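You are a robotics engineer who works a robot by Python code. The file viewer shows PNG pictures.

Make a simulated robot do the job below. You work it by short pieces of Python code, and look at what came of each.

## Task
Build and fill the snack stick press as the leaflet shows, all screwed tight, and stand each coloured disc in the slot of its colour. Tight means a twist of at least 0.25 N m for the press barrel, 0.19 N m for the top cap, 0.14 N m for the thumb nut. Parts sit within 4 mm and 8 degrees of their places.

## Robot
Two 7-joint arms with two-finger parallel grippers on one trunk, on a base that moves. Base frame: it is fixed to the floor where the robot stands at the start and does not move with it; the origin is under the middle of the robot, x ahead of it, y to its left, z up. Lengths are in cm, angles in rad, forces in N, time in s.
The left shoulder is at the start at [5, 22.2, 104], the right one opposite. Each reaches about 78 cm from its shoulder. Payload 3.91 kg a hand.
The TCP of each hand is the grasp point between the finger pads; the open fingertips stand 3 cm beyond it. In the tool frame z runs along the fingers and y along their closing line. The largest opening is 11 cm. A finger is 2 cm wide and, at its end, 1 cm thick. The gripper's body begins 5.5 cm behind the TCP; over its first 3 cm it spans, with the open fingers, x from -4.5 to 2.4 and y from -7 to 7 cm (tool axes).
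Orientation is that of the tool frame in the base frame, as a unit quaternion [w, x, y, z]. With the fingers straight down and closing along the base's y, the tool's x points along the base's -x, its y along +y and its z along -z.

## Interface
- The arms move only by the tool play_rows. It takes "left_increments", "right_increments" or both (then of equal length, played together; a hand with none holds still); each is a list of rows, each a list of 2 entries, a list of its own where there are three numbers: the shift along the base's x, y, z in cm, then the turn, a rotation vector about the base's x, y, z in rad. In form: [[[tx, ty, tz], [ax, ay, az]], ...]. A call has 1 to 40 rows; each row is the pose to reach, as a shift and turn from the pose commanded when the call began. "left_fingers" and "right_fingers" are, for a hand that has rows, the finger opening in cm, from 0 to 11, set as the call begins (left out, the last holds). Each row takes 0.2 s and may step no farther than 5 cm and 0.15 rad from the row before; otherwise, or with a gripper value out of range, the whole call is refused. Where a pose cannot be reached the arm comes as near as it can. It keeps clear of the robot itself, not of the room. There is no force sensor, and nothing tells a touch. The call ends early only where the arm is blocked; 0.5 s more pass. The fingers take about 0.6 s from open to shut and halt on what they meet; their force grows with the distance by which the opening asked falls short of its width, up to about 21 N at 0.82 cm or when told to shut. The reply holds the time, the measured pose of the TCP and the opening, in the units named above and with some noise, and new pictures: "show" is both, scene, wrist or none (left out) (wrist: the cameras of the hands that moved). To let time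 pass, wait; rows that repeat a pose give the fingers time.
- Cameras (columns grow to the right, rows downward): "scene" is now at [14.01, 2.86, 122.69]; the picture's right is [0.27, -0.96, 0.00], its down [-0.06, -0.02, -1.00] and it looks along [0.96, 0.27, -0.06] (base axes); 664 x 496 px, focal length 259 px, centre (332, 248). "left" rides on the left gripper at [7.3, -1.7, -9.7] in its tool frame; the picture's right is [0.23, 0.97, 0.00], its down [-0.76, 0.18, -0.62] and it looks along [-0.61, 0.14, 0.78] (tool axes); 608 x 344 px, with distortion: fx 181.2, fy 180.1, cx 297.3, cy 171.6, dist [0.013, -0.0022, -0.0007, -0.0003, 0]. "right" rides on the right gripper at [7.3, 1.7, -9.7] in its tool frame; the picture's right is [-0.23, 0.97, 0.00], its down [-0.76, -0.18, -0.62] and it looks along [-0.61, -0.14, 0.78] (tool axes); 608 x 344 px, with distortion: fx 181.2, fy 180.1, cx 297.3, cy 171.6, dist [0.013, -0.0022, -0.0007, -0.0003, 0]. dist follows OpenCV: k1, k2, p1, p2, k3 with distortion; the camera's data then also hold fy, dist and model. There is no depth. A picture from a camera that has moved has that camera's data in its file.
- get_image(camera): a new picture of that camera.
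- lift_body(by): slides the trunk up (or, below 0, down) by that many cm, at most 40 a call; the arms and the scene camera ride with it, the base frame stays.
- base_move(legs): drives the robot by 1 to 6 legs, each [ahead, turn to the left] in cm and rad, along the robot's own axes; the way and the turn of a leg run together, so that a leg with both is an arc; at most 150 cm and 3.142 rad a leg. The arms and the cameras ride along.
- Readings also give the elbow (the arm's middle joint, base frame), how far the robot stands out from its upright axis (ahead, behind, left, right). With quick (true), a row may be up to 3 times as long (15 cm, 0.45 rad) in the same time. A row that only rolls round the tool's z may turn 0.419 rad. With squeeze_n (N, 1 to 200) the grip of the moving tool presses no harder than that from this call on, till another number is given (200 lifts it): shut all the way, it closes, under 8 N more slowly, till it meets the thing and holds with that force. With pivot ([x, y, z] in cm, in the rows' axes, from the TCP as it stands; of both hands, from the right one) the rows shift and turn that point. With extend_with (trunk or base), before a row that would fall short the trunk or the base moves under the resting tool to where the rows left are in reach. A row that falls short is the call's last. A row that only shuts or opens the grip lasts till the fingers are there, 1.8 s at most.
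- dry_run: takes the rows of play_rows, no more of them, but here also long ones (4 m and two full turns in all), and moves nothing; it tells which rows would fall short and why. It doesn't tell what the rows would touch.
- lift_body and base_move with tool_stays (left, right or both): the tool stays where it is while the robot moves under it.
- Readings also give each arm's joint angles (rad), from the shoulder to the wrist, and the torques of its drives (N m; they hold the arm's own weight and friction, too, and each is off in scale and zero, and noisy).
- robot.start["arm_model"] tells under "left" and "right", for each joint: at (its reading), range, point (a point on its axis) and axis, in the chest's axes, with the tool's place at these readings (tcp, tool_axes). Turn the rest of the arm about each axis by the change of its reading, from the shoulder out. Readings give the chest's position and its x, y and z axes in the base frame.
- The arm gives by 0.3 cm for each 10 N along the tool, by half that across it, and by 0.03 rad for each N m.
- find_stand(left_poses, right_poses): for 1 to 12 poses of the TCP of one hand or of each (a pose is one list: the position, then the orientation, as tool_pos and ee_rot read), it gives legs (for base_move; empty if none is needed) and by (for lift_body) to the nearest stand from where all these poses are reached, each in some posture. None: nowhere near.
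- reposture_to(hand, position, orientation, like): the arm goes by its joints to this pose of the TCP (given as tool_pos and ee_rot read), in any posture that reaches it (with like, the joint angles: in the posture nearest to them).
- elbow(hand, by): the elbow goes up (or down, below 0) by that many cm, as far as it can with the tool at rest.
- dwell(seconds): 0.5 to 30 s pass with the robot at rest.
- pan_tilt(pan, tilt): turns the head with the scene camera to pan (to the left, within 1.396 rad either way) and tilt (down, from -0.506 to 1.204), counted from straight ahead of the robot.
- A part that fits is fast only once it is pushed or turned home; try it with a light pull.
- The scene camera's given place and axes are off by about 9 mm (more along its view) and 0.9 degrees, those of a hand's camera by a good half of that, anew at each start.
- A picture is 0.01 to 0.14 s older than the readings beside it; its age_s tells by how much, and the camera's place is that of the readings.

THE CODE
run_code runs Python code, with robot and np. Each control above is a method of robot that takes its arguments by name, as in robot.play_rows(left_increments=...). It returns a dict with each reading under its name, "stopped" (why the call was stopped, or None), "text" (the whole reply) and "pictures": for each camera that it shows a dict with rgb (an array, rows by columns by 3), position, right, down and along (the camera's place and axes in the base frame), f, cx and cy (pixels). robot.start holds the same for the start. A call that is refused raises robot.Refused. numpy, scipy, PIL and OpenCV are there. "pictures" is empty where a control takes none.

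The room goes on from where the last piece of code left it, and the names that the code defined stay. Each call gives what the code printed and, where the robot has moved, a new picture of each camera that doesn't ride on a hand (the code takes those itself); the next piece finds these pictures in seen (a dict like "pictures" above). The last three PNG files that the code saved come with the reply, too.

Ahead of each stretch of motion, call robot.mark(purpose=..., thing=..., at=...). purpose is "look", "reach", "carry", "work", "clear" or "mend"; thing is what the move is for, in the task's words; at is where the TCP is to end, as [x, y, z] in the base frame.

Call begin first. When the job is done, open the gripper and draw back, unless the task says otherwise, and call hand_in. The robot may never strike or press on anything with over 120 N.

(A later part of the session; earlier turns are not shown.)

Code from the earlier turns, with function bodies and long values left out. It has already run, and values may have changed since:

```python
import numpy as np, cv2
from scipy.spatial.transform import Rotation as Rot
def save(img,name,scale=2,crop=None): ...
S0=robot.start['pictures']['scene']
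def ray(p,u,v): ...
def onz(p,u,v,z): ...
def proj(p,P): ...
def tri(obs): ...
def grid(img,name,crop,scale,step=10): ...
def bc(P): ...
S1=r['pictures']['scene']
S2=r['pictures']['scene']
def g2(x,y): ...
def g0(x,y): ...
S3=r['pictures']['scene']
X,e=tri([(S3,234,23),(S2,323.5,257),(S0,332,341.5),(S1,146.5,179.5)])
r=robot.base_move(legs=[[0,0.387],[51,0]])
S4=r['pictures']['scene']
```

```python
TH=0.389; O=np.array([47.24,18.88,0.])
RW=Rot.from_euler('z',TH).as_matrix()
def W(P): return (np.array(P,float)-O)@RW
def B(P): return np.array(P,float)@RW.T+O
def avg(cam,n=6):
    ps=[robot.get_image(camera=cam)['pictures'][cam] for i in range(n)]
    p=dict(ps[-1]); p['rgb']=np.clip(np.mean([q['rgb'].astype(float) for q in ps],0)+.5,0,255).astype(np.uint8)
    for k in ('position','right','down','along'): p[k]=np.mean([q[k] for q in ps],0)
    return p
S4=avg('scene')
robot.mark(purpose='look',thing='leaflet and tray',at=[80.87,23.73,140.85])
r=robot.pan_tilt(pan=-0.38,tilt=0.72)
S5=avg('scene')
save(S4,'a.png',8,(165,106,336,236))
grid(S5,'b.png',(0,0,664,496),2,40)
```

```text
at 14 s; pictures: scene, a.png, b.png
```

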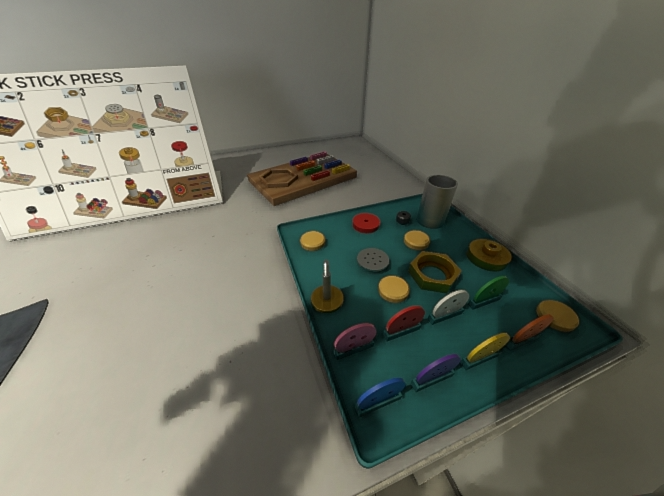

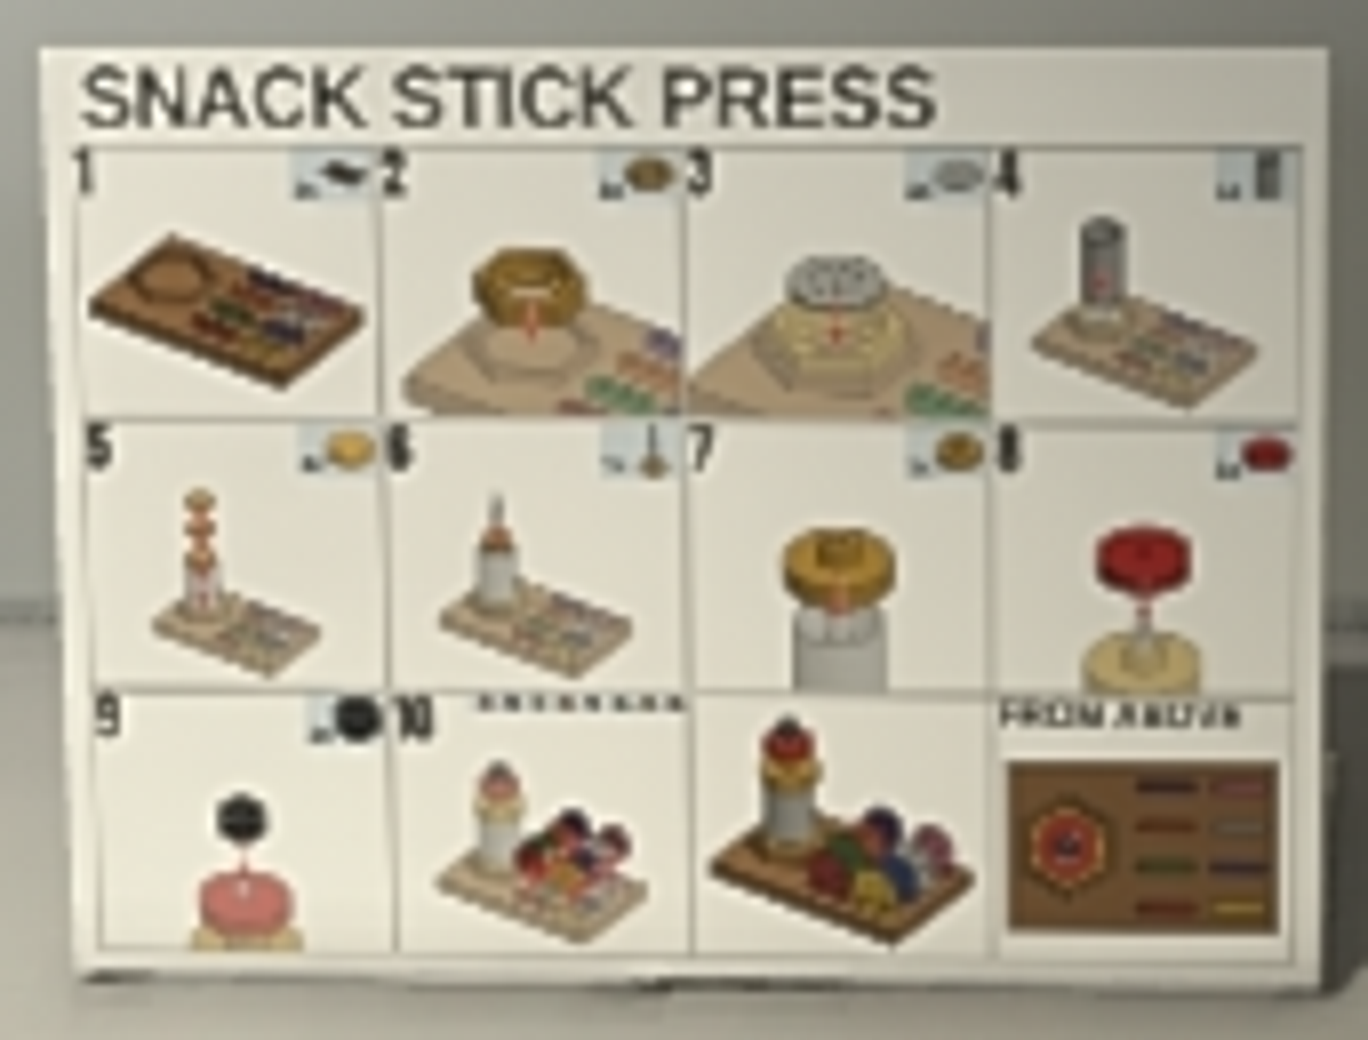

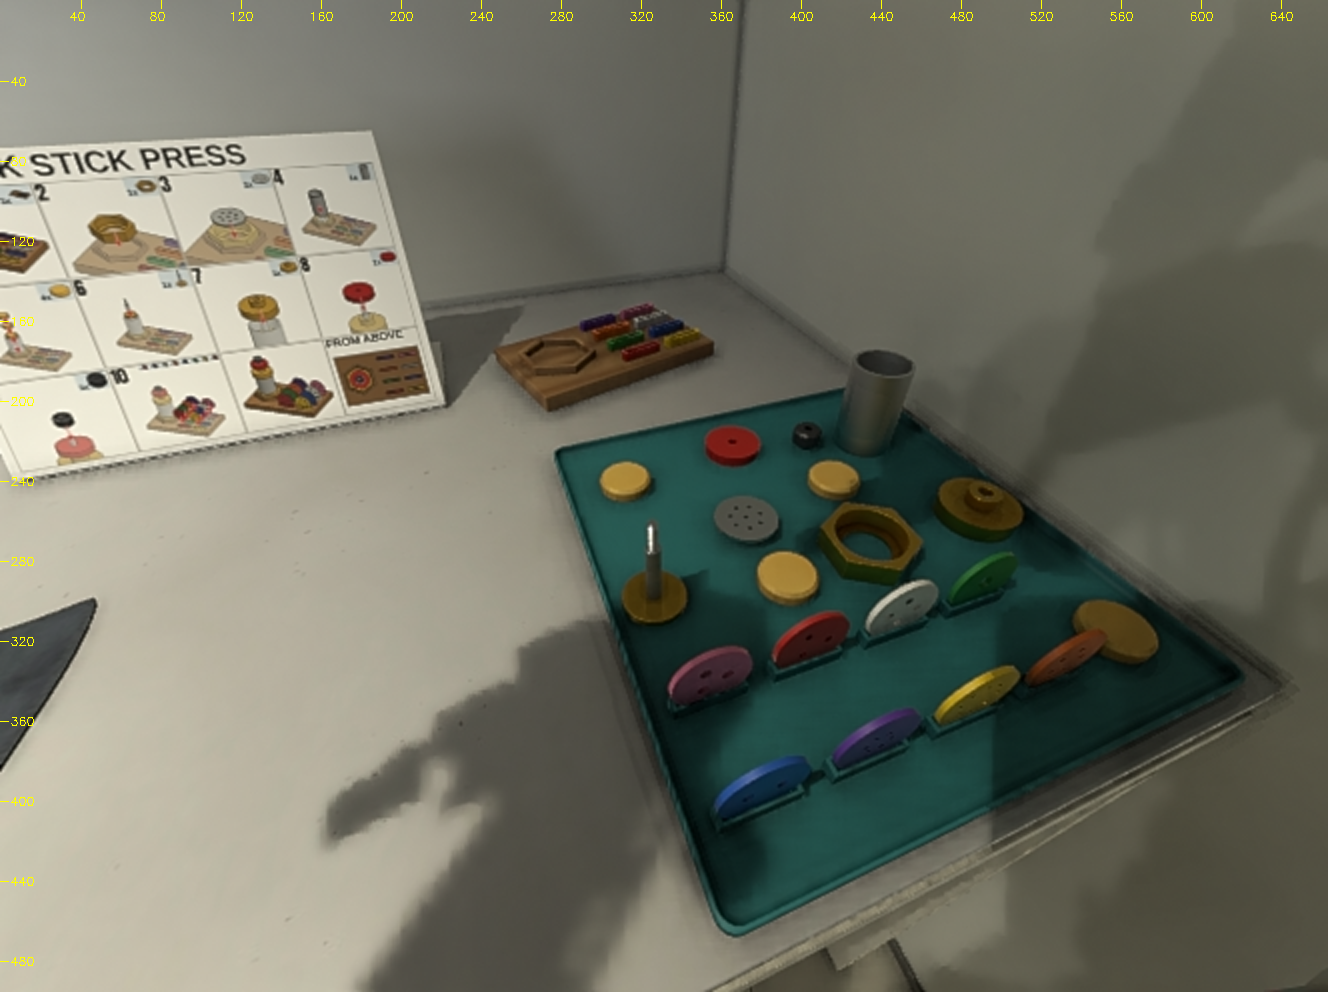

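```python
save(S5,'a.png',6,(0,60,230,245))
grid(S5,'b.png',(240,140,540,330),5,10)
grid(S4,'c.png',(345,185,664,410),4.5,10)
```

```text
at 14 s; pictures: a.png, b.png, c.png
```

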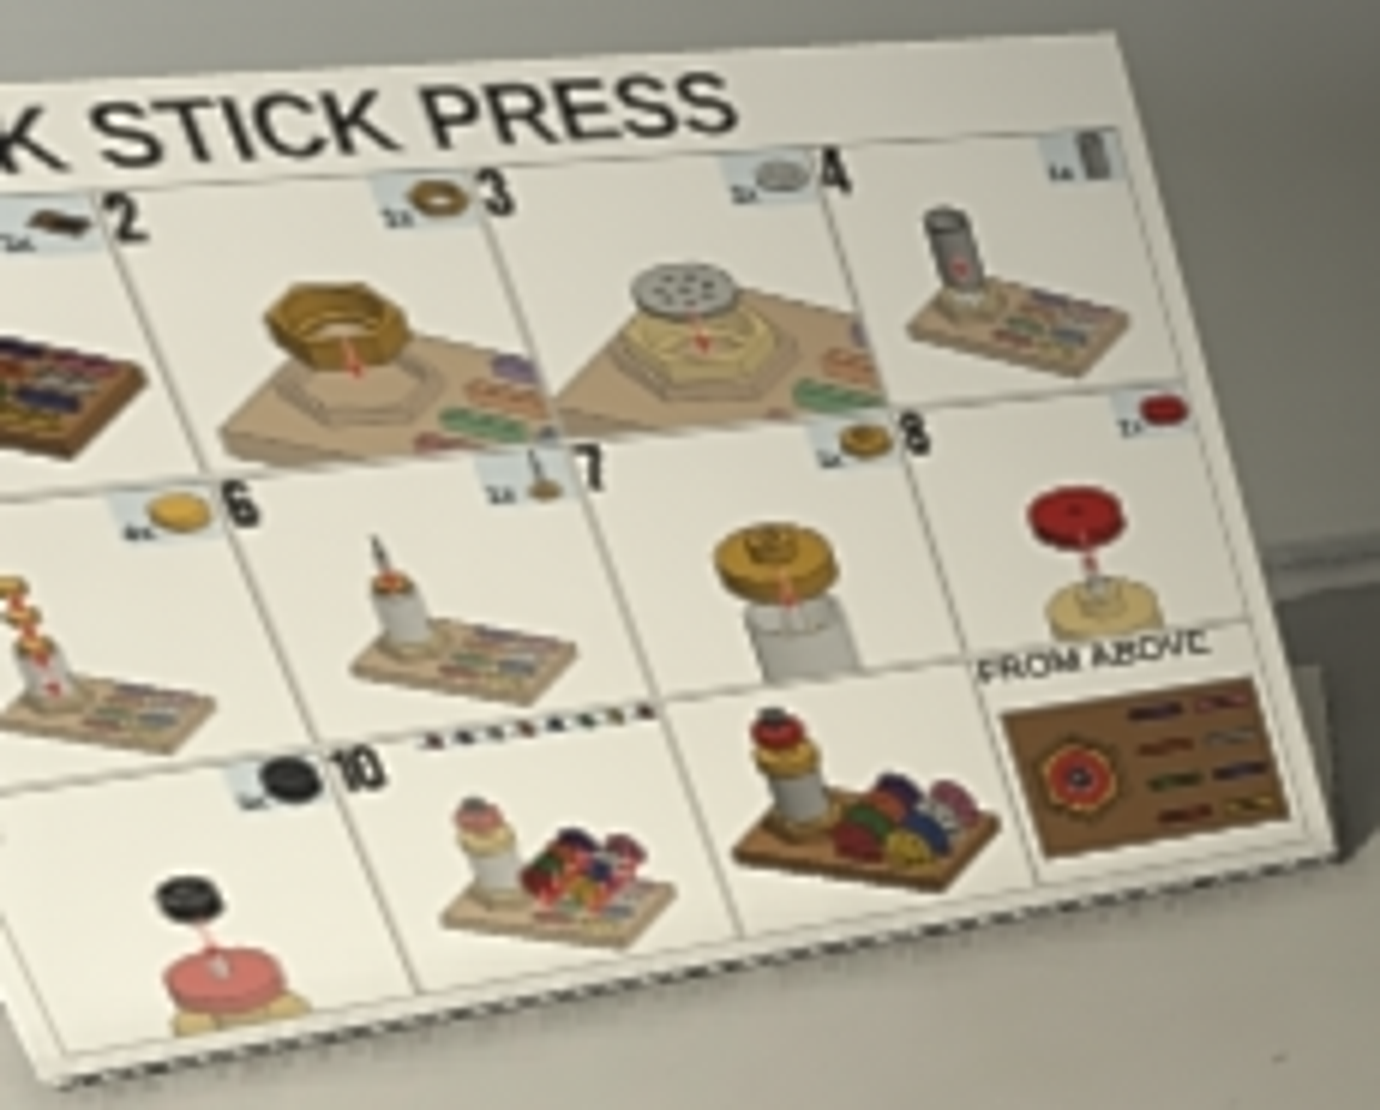

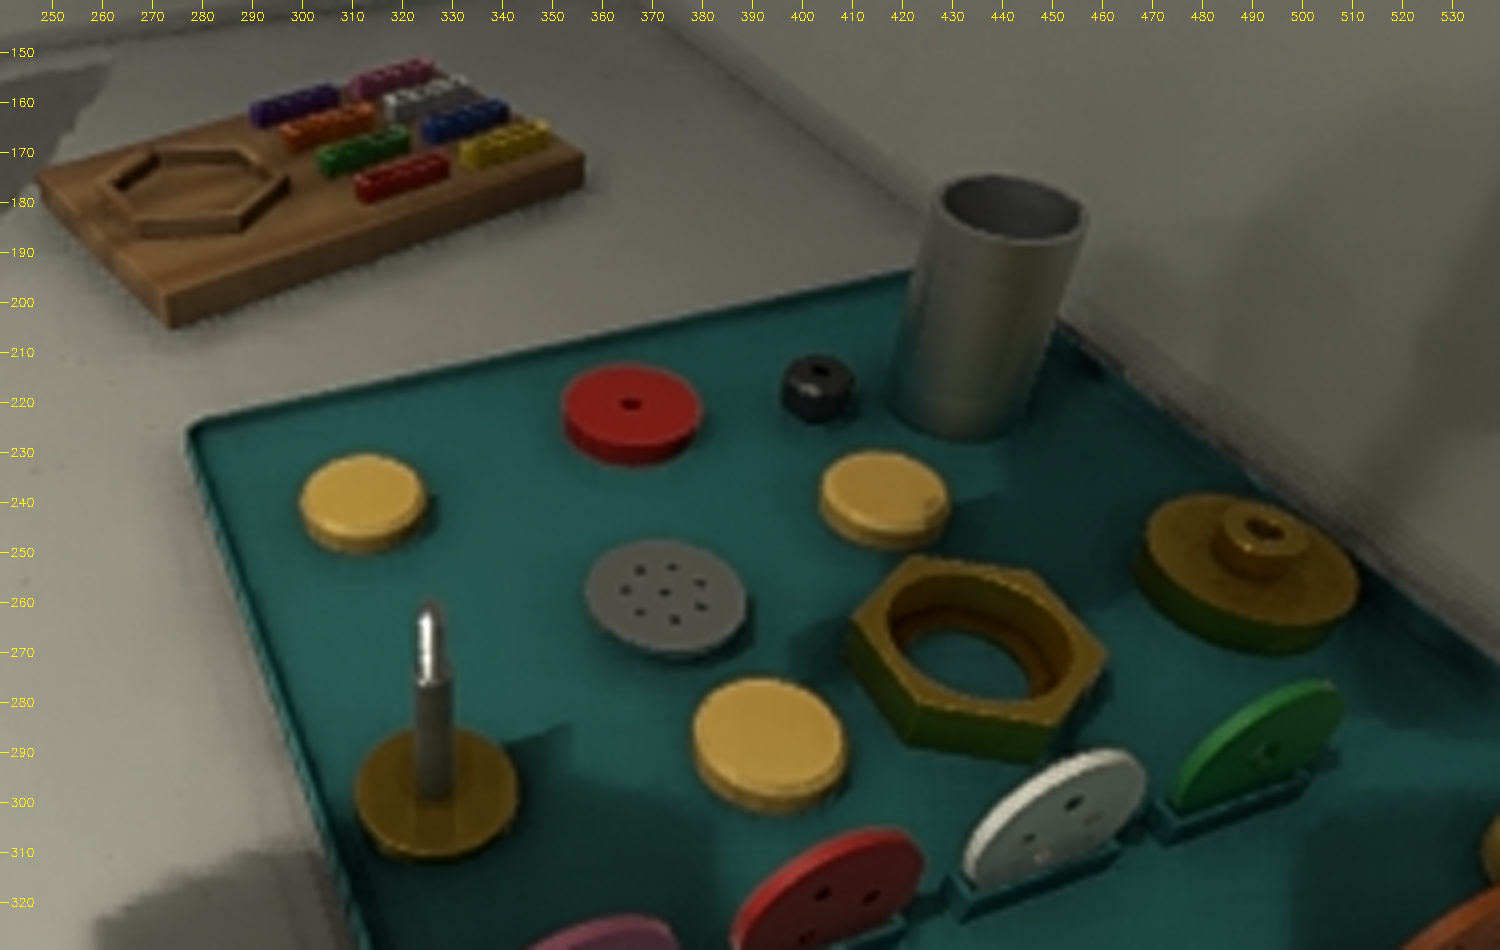

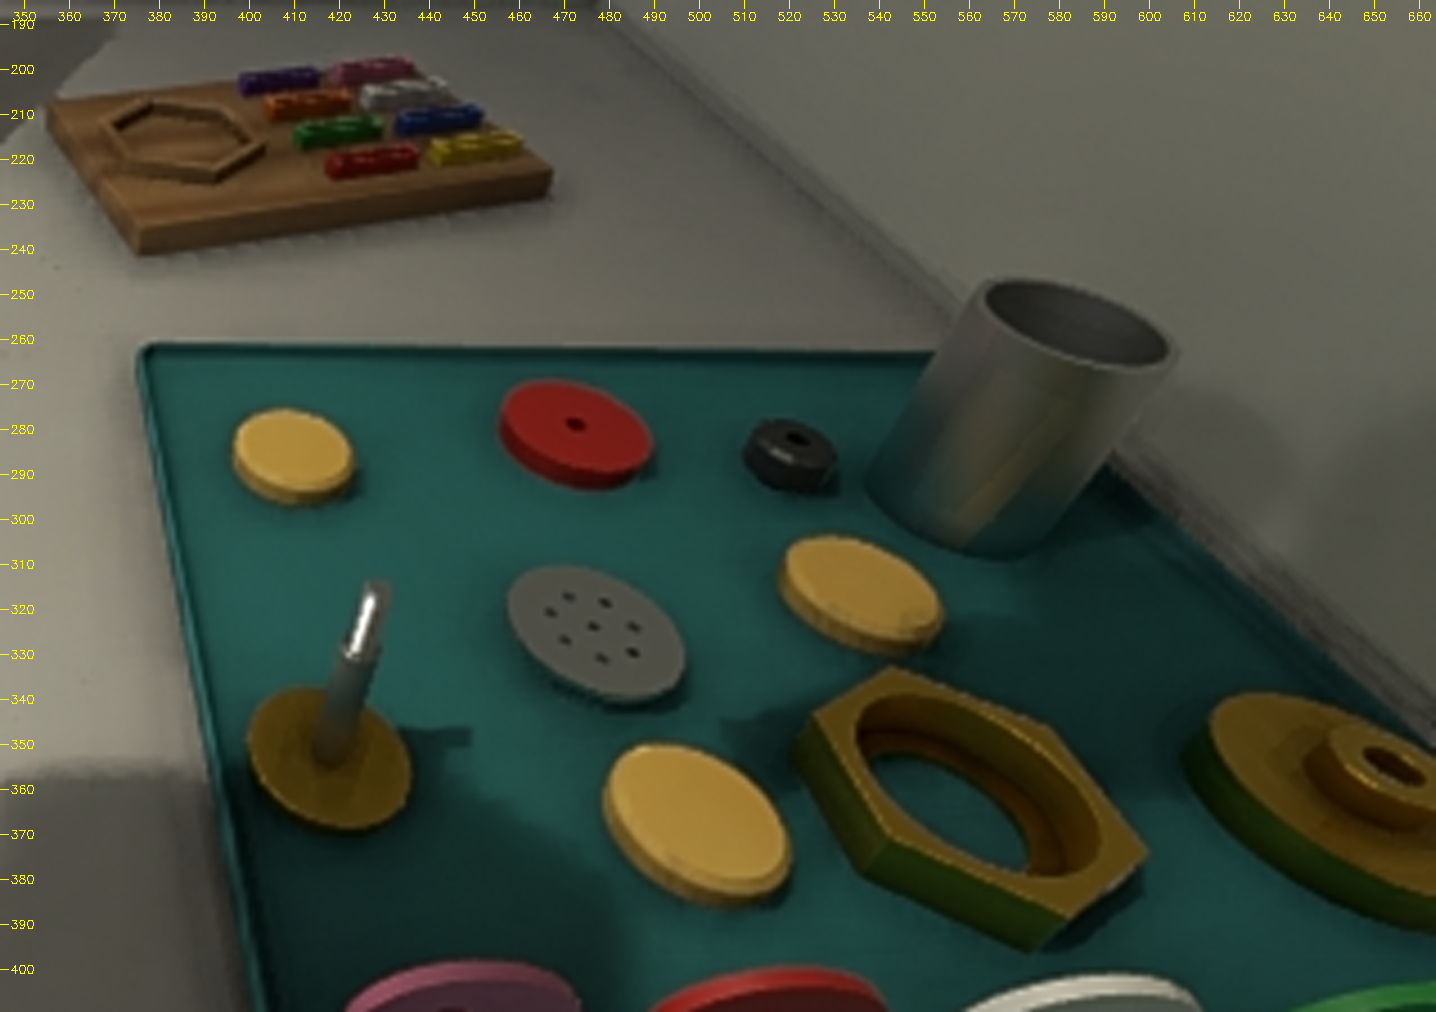

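```python
from scipy.optimize import least_squares
def g5(x,y): return (240+x/5-.5,140+y/5-.5)
def g4(x,y): return (345+x/4.5-.5,185+y/4.5-.5)
def h(x,y): return (x/2-.5,y/2-.5)
OBS={
'boardFLb':[(S2,g2(582,314)),(S0,g0(615,349)),(S5,g5(170,329)),(S4,g4(141,256))],
'boardFLt':[(S2,g2(582,297)),(S0,g0(615,333)),(S5,g5(168,295)),(S4,g4(141,230))],
'boardFRb':[(S2,g2(799,285)),(S0,g0(836,333)),(S5,g5(584,186)),(S4,g4(550,196))],
'boardFRt':[(S2,g2(799,269)),(S0,g0(836,316)),(S5,g5(585,154)),(S4,g4(554,171))],
'boardBLt':[(S2,g2(533,258)),(S0,g0(571,306)),(S5,g5(37,174)),(S4,g4(47,101))],
'trayBL':[(S2,g2(575,340)),(S0,g0(609,365)),(S5,g5(186,425)),(S4,g4(139,346))],
'cloth':[(S2,g2(139,391)),(S0,g0(150,402)),(S5,h(96,599)),(S4,h(376,560))],
'leafR':[(S2,g2(469,299)),(S0,g0(505,340)),(S5,h(446,405)),(S4,h(661,459))],
'leafTR':[(S2,g2(455,17)),(S0,g0(507,97)),(S5,h(372,131)),(S4,h(662,224))],
'leafTL':[(S0,g0(140,97)),(S4,h(340,224)),(S2,(179.5,115))],
'rod':[(S2,g2(634,335)),(S0,g0(670,320)),(S5,g5(430,606)),(S4,g4(379,585))],
'red':[(S2,g2(774,347)),(S5,g5(631,404)),(S4,g4(576,424))],
'nut':[(S2,g2(864,341)),(S5,g5(819,370)),(S4,g4(797,438))],
'die':[(S2,g2(756,395)),(S5,g5(664,592)),(S4,g4(594,626))],
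'barrel':[(S2,g2(950,260)),(S0,g0(989,277)),(S5,g5(1011,208)),(S4,g4(1079,324))],
'cap':[(S2,g2(1030,392)),(S0,g0(1099,395)),(S5,g5(1265,529)),(S4,g4(1393,766))],
'dough1':[(S2,g2(641,358)),(S0,g0(677,374)),(S5,g5(364,496)),(S4,g4(294,450))],
'dough2':[(S2,g2(874,376)),(S5,g5(885,493)),(S4,g4(862,587))],
'dough3':[(S5,g5(770,738)),(S4,g4(698,818))],
'dough4':[(S2,g2(1104,493)),(S0,g0(1210,480)),(S5,h(1118,628))],
'back':[(S2,g2(864,212)),(S0,g0(893,285)),(S5,h(724,269)),(S4,h(957,371))],
'corner':[(S2,g2(1268,567)),(S0,g0(1432,553)),(S5,h(1287,682))],
'trayFR':[(S2,g2(1214,537)),(S0,g0(1357,520)),(S5,h(1246,675))],
'trayFL':[(S2,g2(612,580)),(S0,g0(645,556)),(S5,h(730,936)),(S3,h(467,42))],
}
def corr(p,x):
    q=dict(p); Rc=np.stack([p['right'],p['down'],p['along']],1)
    q['position']=p['position']+Rc@x[:3]; R2=Rc@Rot.from_rotvec(x[3:6]).as_matrix()
    q['right'],q['down'],q['along']=R2.T; return q
names=list(OBS)
X0=np.array([tri([(p,*uv) for p,uv in OBS[n]])[0] for n in names])
def res(x):
    out=[x[:3]/0.6,x[3:6]/0.01]
    for i,n in enumerate(names):
        for p,uv in OBS[n]: out.append((proj(corr(p,x),x[6+3*i:9+3*i])[0]-uv)/0.6)
    return np.concatenate(out)
s=least_squares(res,np.r_[np.zeros(6),X0.ravel()],loss='soft_l1')
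CS=s.x[:6]; print(CS[:3],np.degrees(CS[3:]),np.sqrt(np.mean(s.fun**2)))
for i,n in enumerate(names): print(n,W(s.x[6+3*i:9+3*i]),W(X0[i]))
```

```text
[0.04 0.82 2.06] [-0.18  0.14  0.27] 0.6381275517051705
boardFLb [ 67.86 -10.55  99.66] [ 68.59 -10.34 100.71]
boardFLt [ 68.16 -10.61 101.24] [ 68.89 -10.39 102.34]
boardFRb [ 74.07 -35.35  99.57] [ 74.65 -35.54 100.87]
boardFRt [ 74.16 -35.26 101.32] [ 74.69 -35.43 102.7 ]
boardBLt [ 83.33  -6.71 101.36] [ 84.7   -6.29 102.41]
trayBL [59.58 -9.31 99.95] [ 59.96  -9.07 101.03]
cloth [55.02 29.52 99.  ] [55.09 30.71 99.95]
leafR [73.72  0.63 99.8 ] [ 74.88   1.21 100.7 ]
leafTR [ 88.09   0.21 125.46] [ 91.54   0.93 127.08]
leafTL [ 90.29  41.79 125.4 ] [ 92.45  44.03 126.96]
rod [ 37.53 -12.2  108.17] [ 37.2  -12.03 109.48]
red [ 52.91 -27.11 100.69] [ 51.89 -26.66 102.84]
nut [ 50.87 -34.99 101.66] [ 49.96 -34.56 103.77]
die [ 42.12 -22.84 100.74] [ 41.18 -22.49 102.8 ]
barrel [ 48.82 -40.96 109.03] [ 48.67 -41.22 110.64]
cap [ 35.48 -43.38 102.31] [ 35.1  -43.7  103.78]
dough1 [ 51.04 -14.46 100.99] [ 51.08 -14.36 102.19]
dough2 [ 43.64 -33.31 100.96] [ 42.71 -32.97 103.13]
dough3 [ 34.9  -22.68 100.73] [ 31.48 -19.88 106.75]
dough4 [ 21.69 -42.42 100.64] [ 21.33 -42.92 101.92]
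back [104.92 -52.81  99.65] [106.26 -53.24 101.1 ]
corner [ 14.47 -50.41  99.03] [ 14.12 -51.24  99.99]
trayFR [ 15.91 -47.09 100.29] [ 15.45 -47.66 101.5 ]
trayFL [16.91 -8.21 99.81] [ 16.21  -7.83 101.56]
at 14 s; pictures: none, as the robot has not moved
```

```python
AM=robot.start['arm_model']
def fk(hand,q,chest=None,axes=None):
    m=AM[hand]; R=np.eye(3); t=np.zeros(3); pts=[];axs=[]
    for i in range(7):
        p=np.array(m['point'][i]); a=np.array(m['axis'][i]); a=a/np.linalg.norm(a)
        pts.append(R@p+t); axs.append(R@a)
        Ri=Rot.from_rotvec(a*(q[i]-m['at'][i])).as_matrix()
        t=R@(p-Ri@p)+t; R=R@Ri
    tcp=R@np.array(m['tcp'])+t; Rt=R@np.array(m['tool_axes']).T
    return tcp,Rt,np.array(pts),np.array(axs)
def q2R(q): return Rot.from_quat([q[1],q[2],q[3],q[0]]).as_matrix()
def R2q(R):
    q=Rot.from_matrix(R).as_quat(); return [q[3],q[0],q[1],q[2]]
def toolR(yaw,pitch=0.,flip=False):
    # W frame. yaw=0: fingers down, camera toward the robot; pitch>0 leans the fingers along the yawed +x; flip rolls by pi
    R=Rot.from_euler('z',yaw).as_matrix()@Rot.from_euler('y',-pitch).as_matrix()@np.diag([-1.,1,-1])
    if flip: R=R@np.diag([-1.,-1,1])
    return R
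last=r
print(r['text'])
p0=np.array(r['right_tool_pos']); R0=q2R(r['right_ee_rot'])
def inc(p0,R0,p,R): return [list(map(float,B(p)-p0)),list(map(float,Rot.from_matrix(RW@R@R0.T).as_rotvec()))]
d=robot.dry_run(right_increments=[inc(p0,R0,[74,-15,105],toolR(0.24,0.75))]); print(d)
d=robot.dry_run(right_increments=[inc(p0,R0,[45,-18,122],toolR(1.6,0.0)),inc(p0,R0,[60,-18,115],toolR(0.24,0.5,True)),inc(p0,R0,[74,-15,105],toolR(0.24,0.75,True))]); print(d['text'])
d=robot.dry_run(right_increments=[inc(p0,R0,[45,-18,122],toolR(-1.4,0.0)),inc(p0,R0,[60,-18,115],toolR(0.24,0.5,True)),inc(p0,R0,[74,-15,105],toolR(0.24,0.75,True))]); print(d['text'])
print(fk('right',r['right_joint angles'])[2])
```

```text
time_s: 13.9
left_tool_pos: [63.98, 48.87, 142.62]
left_ee_rot: [0.0, -0.193, 0.981, -0.001]
left_gripper_width: 10.99
left_joint angles: [-0.084, 2.515, 0.927, 1.562, -0.48, 2.009, -2.353]
left_joint torques: [4.56, 2.86, 2.5, -4.06, 0.06, 0.04, 0.03]
left_elbow: [40.14, 58.07, 147.72]
right_tool_pos: [81.0, 23.7, 140.87]
right_ee_rot: [0.001, -0.192, 0.981, 0.001]
right_gripper_width: 10.99
right_joint angles: [2.531, 0.374, -1.632, 1.346, -0.712, 2.009, -1.993]
right_joint torques: [8.27, 0.58, 3.16, -3.93, 0.0, 0.0, -0.01]
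right_elbow: [78.89, -1.47, 146.37]
trunk travel left (down, up): [-47.2, 1.1]
robot x, y, heading: [47.29, 18.9, 0.389]
stands out: [37.6, 29.3, 45.9, 37.6]
chest position: [47.1, 19.13, 122.92]
chest axes: [[0.9254, 0.379, 0.0], [-0.379, 0.9254, 0.0], [0.0, 0.0, 1.0]]
head pan, tilt: [-0.379, 0.723]
{'stopped': None, 'text': 'every row is in reach', 'every row is in reach': '', 'pictures': {}}
right hand would fall short: row 1, 2 (row 1: joint 6, 7 at its end (1 is at the shoulder); short by 9.0 cm and 0.593 rad; another posture of the arm reaches the last pose; with extend_with the robot looks for a place from which the rows are in reach)
every row is in reach
[[  5.   -15.78   0.  ]
 [  5.   -22.22   0.  ]
 [  9.76 -25.48   6.81]
 [ 21.4  -31.23  23.22]
 [ 25.75 -24.77  28.53]
 [ 33.04  -8.62  36.9 ]
 [ 33.04  -8.61  31.4 ]]
at 14 s; pictures: scene
```

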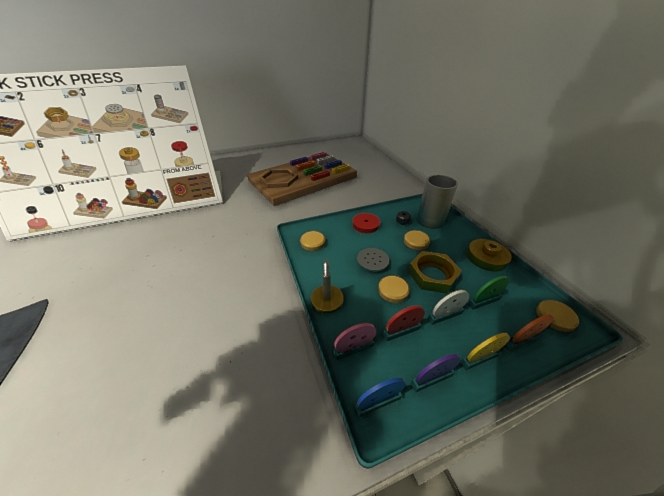

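```python
from scipy.spatial.transform import Slerp
cmd={h_:[W(last[h_+'_tool_pos']),RW.T@q2R(last[h_+'_ee_rot'])] for h_ in ('left','right')}
cmd['right'][1]=toolR(-0.003); cmd['left'][1]=toolR(0.0)
def rdiff(Ra,Rb): return Rot.from_matrix(Ra@Rb.T).as_rotvec()
def dense(p0,R0,wps,blend=3.0,n=60):
    P=[np.array(p0,float)]+[np.array(w[0],float) for w in wps]; Rs=[R0]
    for w in wps: Rs.append(Rs[-1] if w[1] is None else w[1])
    sl=Slerp(np.arange(len(P)),Rot.from_matrix(np.array(Rs)))
    L=[max(np.linalg.norm(P[i+1]-P[i]),1e-6) for i in range(len(P)-1)]
    s=np.linspace(0,len(L),n*len(L)+1)
    pos=np.stack([np.interp(s,np.arange(len(P)),np.array(P)[:,k]) for k in range(3)],1)
    for i in range(1,len(P)-1):
        bl=wps[i-1][2] if len(wps[i-1])>2 else blend
        fa=min(.5,bl/L[i-1]); fb=min(.5,bl/L[i])
        if bl<=0: continue
        A=P[i]+(P[i-1]-P[i])*fa; C=P[i]+(P[i+1]-P[i])*fb
        m=(s>=i-fa)&(s<=i+fb); t=np.where(s[m]<i,.5*(s[m]-i+fa)/fa,.5+.5*(s[m]-i)/fb)[:,None]
        pos[m]=(1-t)**2*A+2*t*(1-t)*P[i]+t**2*C
    return pos,sl,s
def plan(p0,R0,wps,v=4.0,w=0.135,vend=None,blend=3.0,nmin=1):
    pos,sl,s=dense(p0,R0,wps,blend); rs=sl(s)
    dp=np.linalg.norm(np.diff(pos,axis=0),axis=1); dr=(rs[1:]*rs[:-1].inv()).magnitude()
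    c=np.r_[0,np.cumsum(np.maximum(dp/v,dr/w)+1e-9)]; T=c[-1]
    N=max(nmin,1)
    while True:
        k=np.arange(N); e=np.minimum(1,np.minimum((k+1)*.4,(N-k)*(vend or .3)))
        if e.sum()>=T: break
        N+=1
    si=np.interp(np.cumsum(e)/e.sum()*T,c,s); si=np.clip(si,0,s[-1])
    return [(np.array([np.interp(x,s,pos[:,k]) for k in range(3)]),sl([x]).as_matrix()[0]) for x in si]
def torows(hand,poses):
    p0,R0=cmd[hand]; rows=[]; prev=np.zeros(3)
    for p,R in poses:
        rv=RW@rdiff(R,R0); a_=np.linalg.norm(rv)
        if a_>1e-6:
            alt=rv*(1-2*np.pi/a_)
            if np.linalg.norm(alt-prev)<np.linalg.norm(rv-prev): rv=alt
        prev=rv
        rows.append([[round(float(x),4) for x in RW@(p-p0)],[round(float(x),5) for x in rv]])
    return rows
LOG=[]
def state(r,hand): return W(r[hand+'_tool_pos']),RW.T@q2R(r[hand+'_ee_rot'])
def report(r,hand):
    p,R=state(r,hand)
    print(f"{hand} t={r['time_s']} pos",p,'err',p-cmd[hand][0],'rerr(mrad)',np.round(1000*rdiff(R,cmd[hand][1]),0),'grip',r[hand+'_gripper_width'],'elbow',W(r[hand+'_elbow']),'\n   q',r[hand+'_joint angles'],'tau',r[hand+'_joint torques'],'chest z',r['chest position'][2],'STOP '+str(r['stopped']) if r['stopped'] else '')
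def play(poses,fingers=None,quiet=False,dry=False,**kw):
    global last
    n=max(len(v) for v in poses.values()); args={}
    for h_,ps in poses.items():
        ps=list(ps)+[ps[-1]]*(n-len(ps)); args[h_+'_increments']=torows(h_,ps)
    if dry:
        d=robot.dry_run(**args); print('dry',n,'rows:',d['text']); return d
    for h_,f in (fingers or {}).items():
        if f is not None: args[h_+'_fingers']=float(f)
    r=robot.play_rows(**args,**kw); last=r
    for h_,ps in poses.items(): cmd[h_]=[np.array(ps[-1][0],float),np.array(ps[-1][1])]
    LOG.append(r)
    if not quiet:
        for h_ in poses: report(r,h_)
    if r['stopped'] or 'short' in r['text']: print('!!!',r['text'][:600])
    return r
def mv(hand,wps,f=None,v=4.0,w=0.135,vend=None,blend=3.0,nmin=1,**kw):
    return play({hand:plan(*cmd[hand],wps,v,w,vend,blend,nmin)},{hand:f},**kw)
def grip(hand,f,n=1,**kw): return play({hand:[tuple(cmd[hand])]*n},{hand:f},**kw)
def mark(purpose,thing,at): robot.mark(purpose=purpose,thing=thing,at=[round(float(x),1) for x in B(at)])
PICS={}
def toW(p):
    q=dict(p); q['position']=W(p['position'])
    for k in ('right','down','along'): q[k]=np.array(p[k])@RW
    return q
def snap(cam,name,n=6):
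    p=toW(avg(cam,n)); p['cam']=cam
    if cam!='scene': p['cmd']=[cmd[cam][0].copy(),cmd[cam][1].copy()]; p['read']=state(last,cam); p['grip']=last[cam+'_gripper_width']
    PICS[name]=p; return p
for nme,p in (('S4',S4),('S5',S5),('S2',S2),('S0',S0)): PICS[nme]=toW(p); PICS[nme]['cam']='scene'
mark('reach','stand of the press',[74.5,-15,104])
mv('right',[([43,-19,121],toolR(-1.55))],dry=True)
mv('right',[([43,-19,121],toolR(-1.55))],f=9.8)
p=snap('right','r1'); print({k:v for k,v in p.items() if k!='rgb'})
grid(p,'a.png',(0,0,608,344),2.4,20)
```

```text
dry 14 rows: every row is in reach
right t=17.1 pos [ 43.02 -18.92 120.96] err [ 0.02  0.08 -0.04] rerr(mrad) [-3.  1. -4.] grip 9.8 elbow [ 21.81 -38.49 141.1 ] 
   q [2.443, 0.644, -2.201, 1.696, -0.918, 1.489, -0.787] tau [10.18, -1.81, 4.27, -3.61, 0.01, -0.1, 0.01] chest z 122.92 
{'position': array([ 44.77, -11.67, 130.59]), 'right': array([ 0.98, -0.21,  0.  ]), 'down': array([-0.16, -0.76,  0.63]), 'along': array([-0.13, -0.61, -0.78]), 'f': 181.2, 'cx': 297.3, 'cy': 171.6, 'fy': 180.1, 'dist': array([ 0.01, -0.  , -0.  , -0.  ,  0.  ]), 'model': 'radial', 'age_s': 0.042, 'cam': 'right', 'cmd': [array([ 43., -19., 121.]), array([[-0.02,  1.  ,  0.  ],
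       [ 1.  ,  0.02,  0.  ],
       [ 0.  ,  0.  , -1.  ]])], 'read': (array([ 43.02, -18.92, 120.96]), array([[-0.02,  1.  , -0.  ],
       [ 1.  ,  0.02, -0.  ],
       [-0.  , -0.  , -1.  ]])), 'grip': 9.8}
at 17 s; pictures: scene, a.png
```

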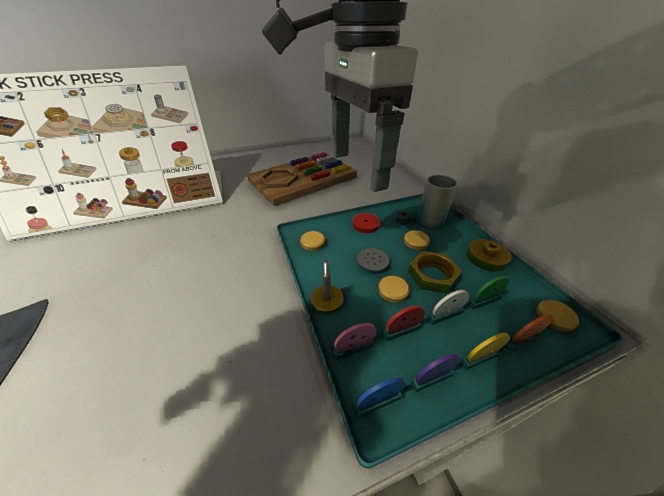

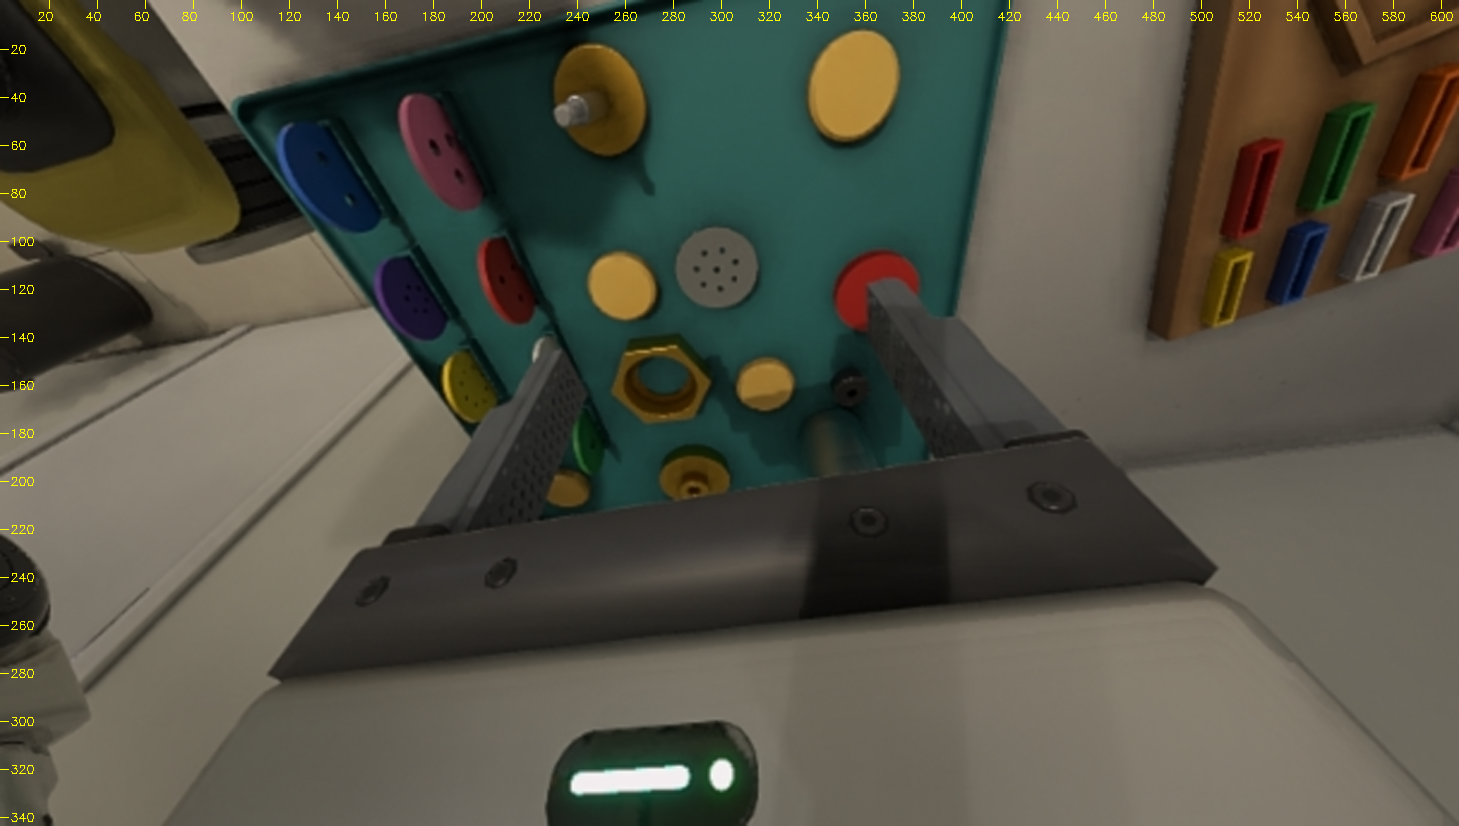

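```python
c4=corr(PICS['S4'],CS); c5=corr(PICS['S5'],CS)
for uv in [(95,184),(155,146),(243,146),(291,180),(240,219),(135,222)]: print(onz(c5,*g5(*uv),102.0))
for uv in [(98,119),(148,99),(226,108),(266,146),(217,171),(125,161)]: print(onz(c4,*g4(*uv),102.0))
S=snap('scene','s6')
grid(S,'a.png',(250,0,450,210),5,10)
Rg=toolR(0.24,0.72,True)
mv('right',[([58,-18,118],toolR(-2.6)@Rot.from_euler('y',-0.3).as_matrix()),([69.5,-16,111],Rg)],dry=True)
print(toolR(-2.6)@Rot.from_euler('y',-0.3).as_matrix(), Rg)
```

```text
[ 79.41  -9.36 102.  ]
[ 82.76 -13.22 102.  ]
[ 80.93 -17.7  102.  ]
[ 75.98 -18.97 102.  ]
[ 72.8 -15.4 102. ]
[ 74.48 -10.47 102.  ]
[ 79.69  -9.48 102.  ]
[ 82.47 -12.96 102.  ]
[ 81.13 -17.63 102.  ]
[ 76.06 -18.94 102.  ]
[ 73.08 -15.47 102.  ]
[ 74.31 -10.42 102.  ]
dry 18 rows: right hand would fall short: row 9 (row 9: joint 6 at its end (1 is at the shoulder); short by 0.7 cm and 0.052 rad; another posture of the arm reaches the last pose; with extend_with the robot looks for a place from which the rows are in reach)
[[ 0.82  0.52 -0.25]
 [ 0.49 -0.86 -0.15]
 [-0.3   0.   -0.96]] [[ 0.73  0.24  0.64]
 [ 0.18 -0.97  0.16]
 [ 0.66  0.   -0.75]]
at 17 s; pictures: scene, a.png
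```

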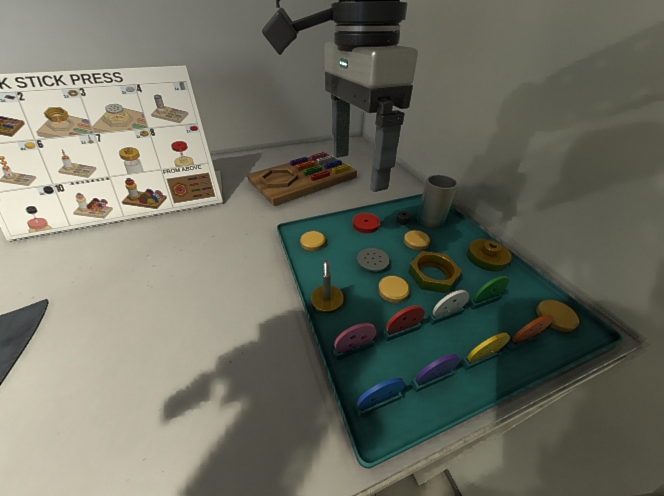

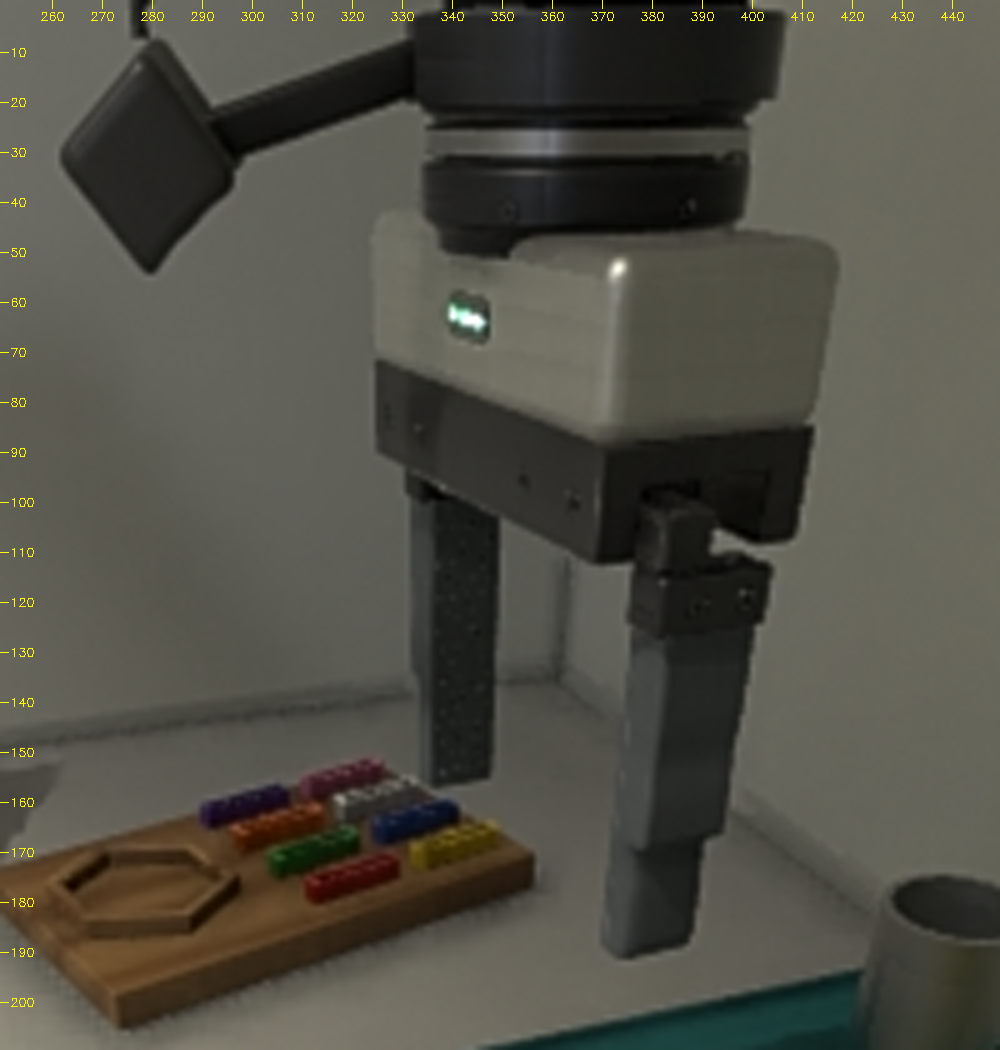

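```python
d=mv('right',[([71.5,-15.7,110],Rg)],dry=True)
if 'every row' in d['text']:
    mv('right',[([71.5,-15.7,110],Rg)],f=10.0)
    p=snap('right','r2'); grid(p,'a.png',(0,0,608,344),2.4,20); grid(p,'b.png',(180,20,460,230),5,10)
```

```text
dry 14 rows: every row is in reach
right t=20.5 pos [ 71.34 -15.68 109.9 ] err [-0.16  0.02 -0.1 ] rerr(mrad) [-3. -2.  2.] grip 10.02 elbow [ 33.04 -29.37 129.93] 
   q [1.854, 0.309, -2.199, 0.911, -1.248, 0.642, 0.344] tau [16.34, 0.31, 3.59, -3.6, -0.2, -0.69, -0.02] chest z 122.85
at 20 s; pictures: scene, a.png, b.png
```

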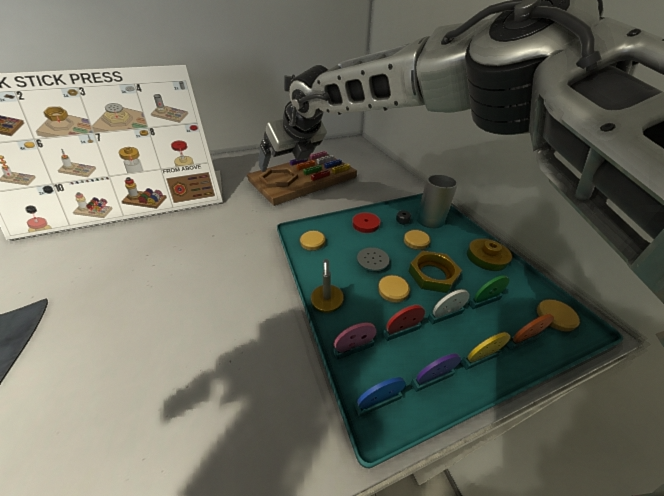

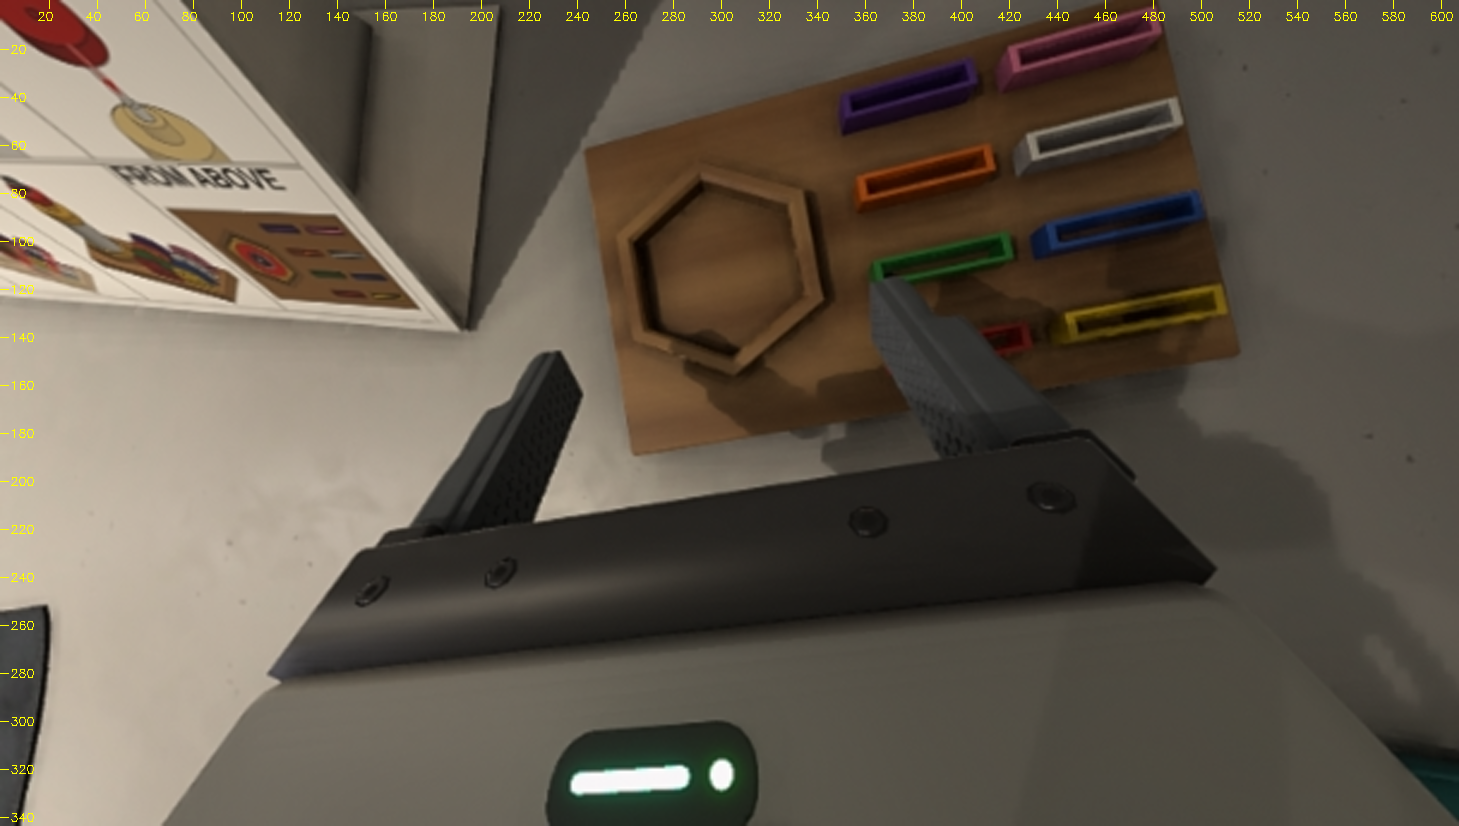

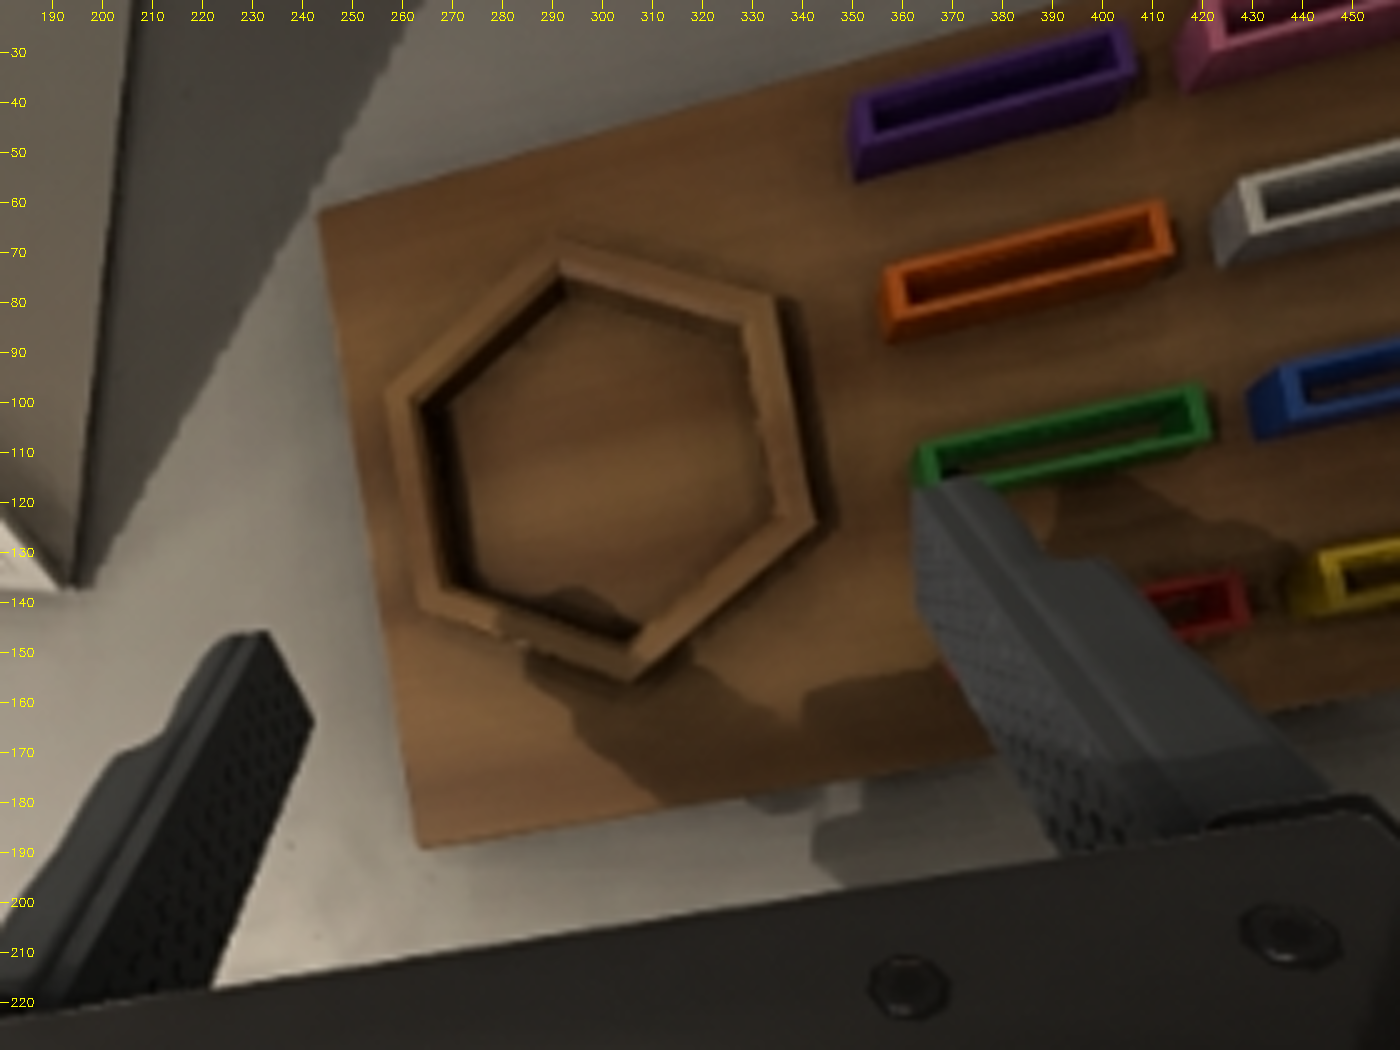

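```python
def bright(p,g=0.7):
    im=p['rgb'] if isinstance(p,dict) else p
    return (255*(im/255.)**g).astype(np.uint8)
grid(bright(PICS['r1']),'a.png',(460,0,608,150),8,10)
grid(bright(PICS['r2']),'b.png',(340,0,530,170),7,10)
grid(bright(PICS['r1']),'c.png',(200,0,430,220),6,10)
p=PICS['r2']; tp,tR=p['read']
for y in (-5.01,5.01):
    for x in (1,-1): print(x,y,proj(p,tp+tR@np.array([x,y,3.0])))
print([(180+x/5-.5,20+y/5-.5) for x,y in ((268,632),(315,722),(914,488),(918,608))])
```

```text
1 -5.01 [[235.37 150.53]]
-1 -5.01 [[245.39 169.49]]
1 5.01 [[362.88 123.77]]
-1 5.01 [[363.08 146.91]]
[(233.1, 145.9), (242.5, 163.9), (362.3, 117.1), (363.1, 141.1)]
at 20 s; pictures: a.png, b.png, c.png
```

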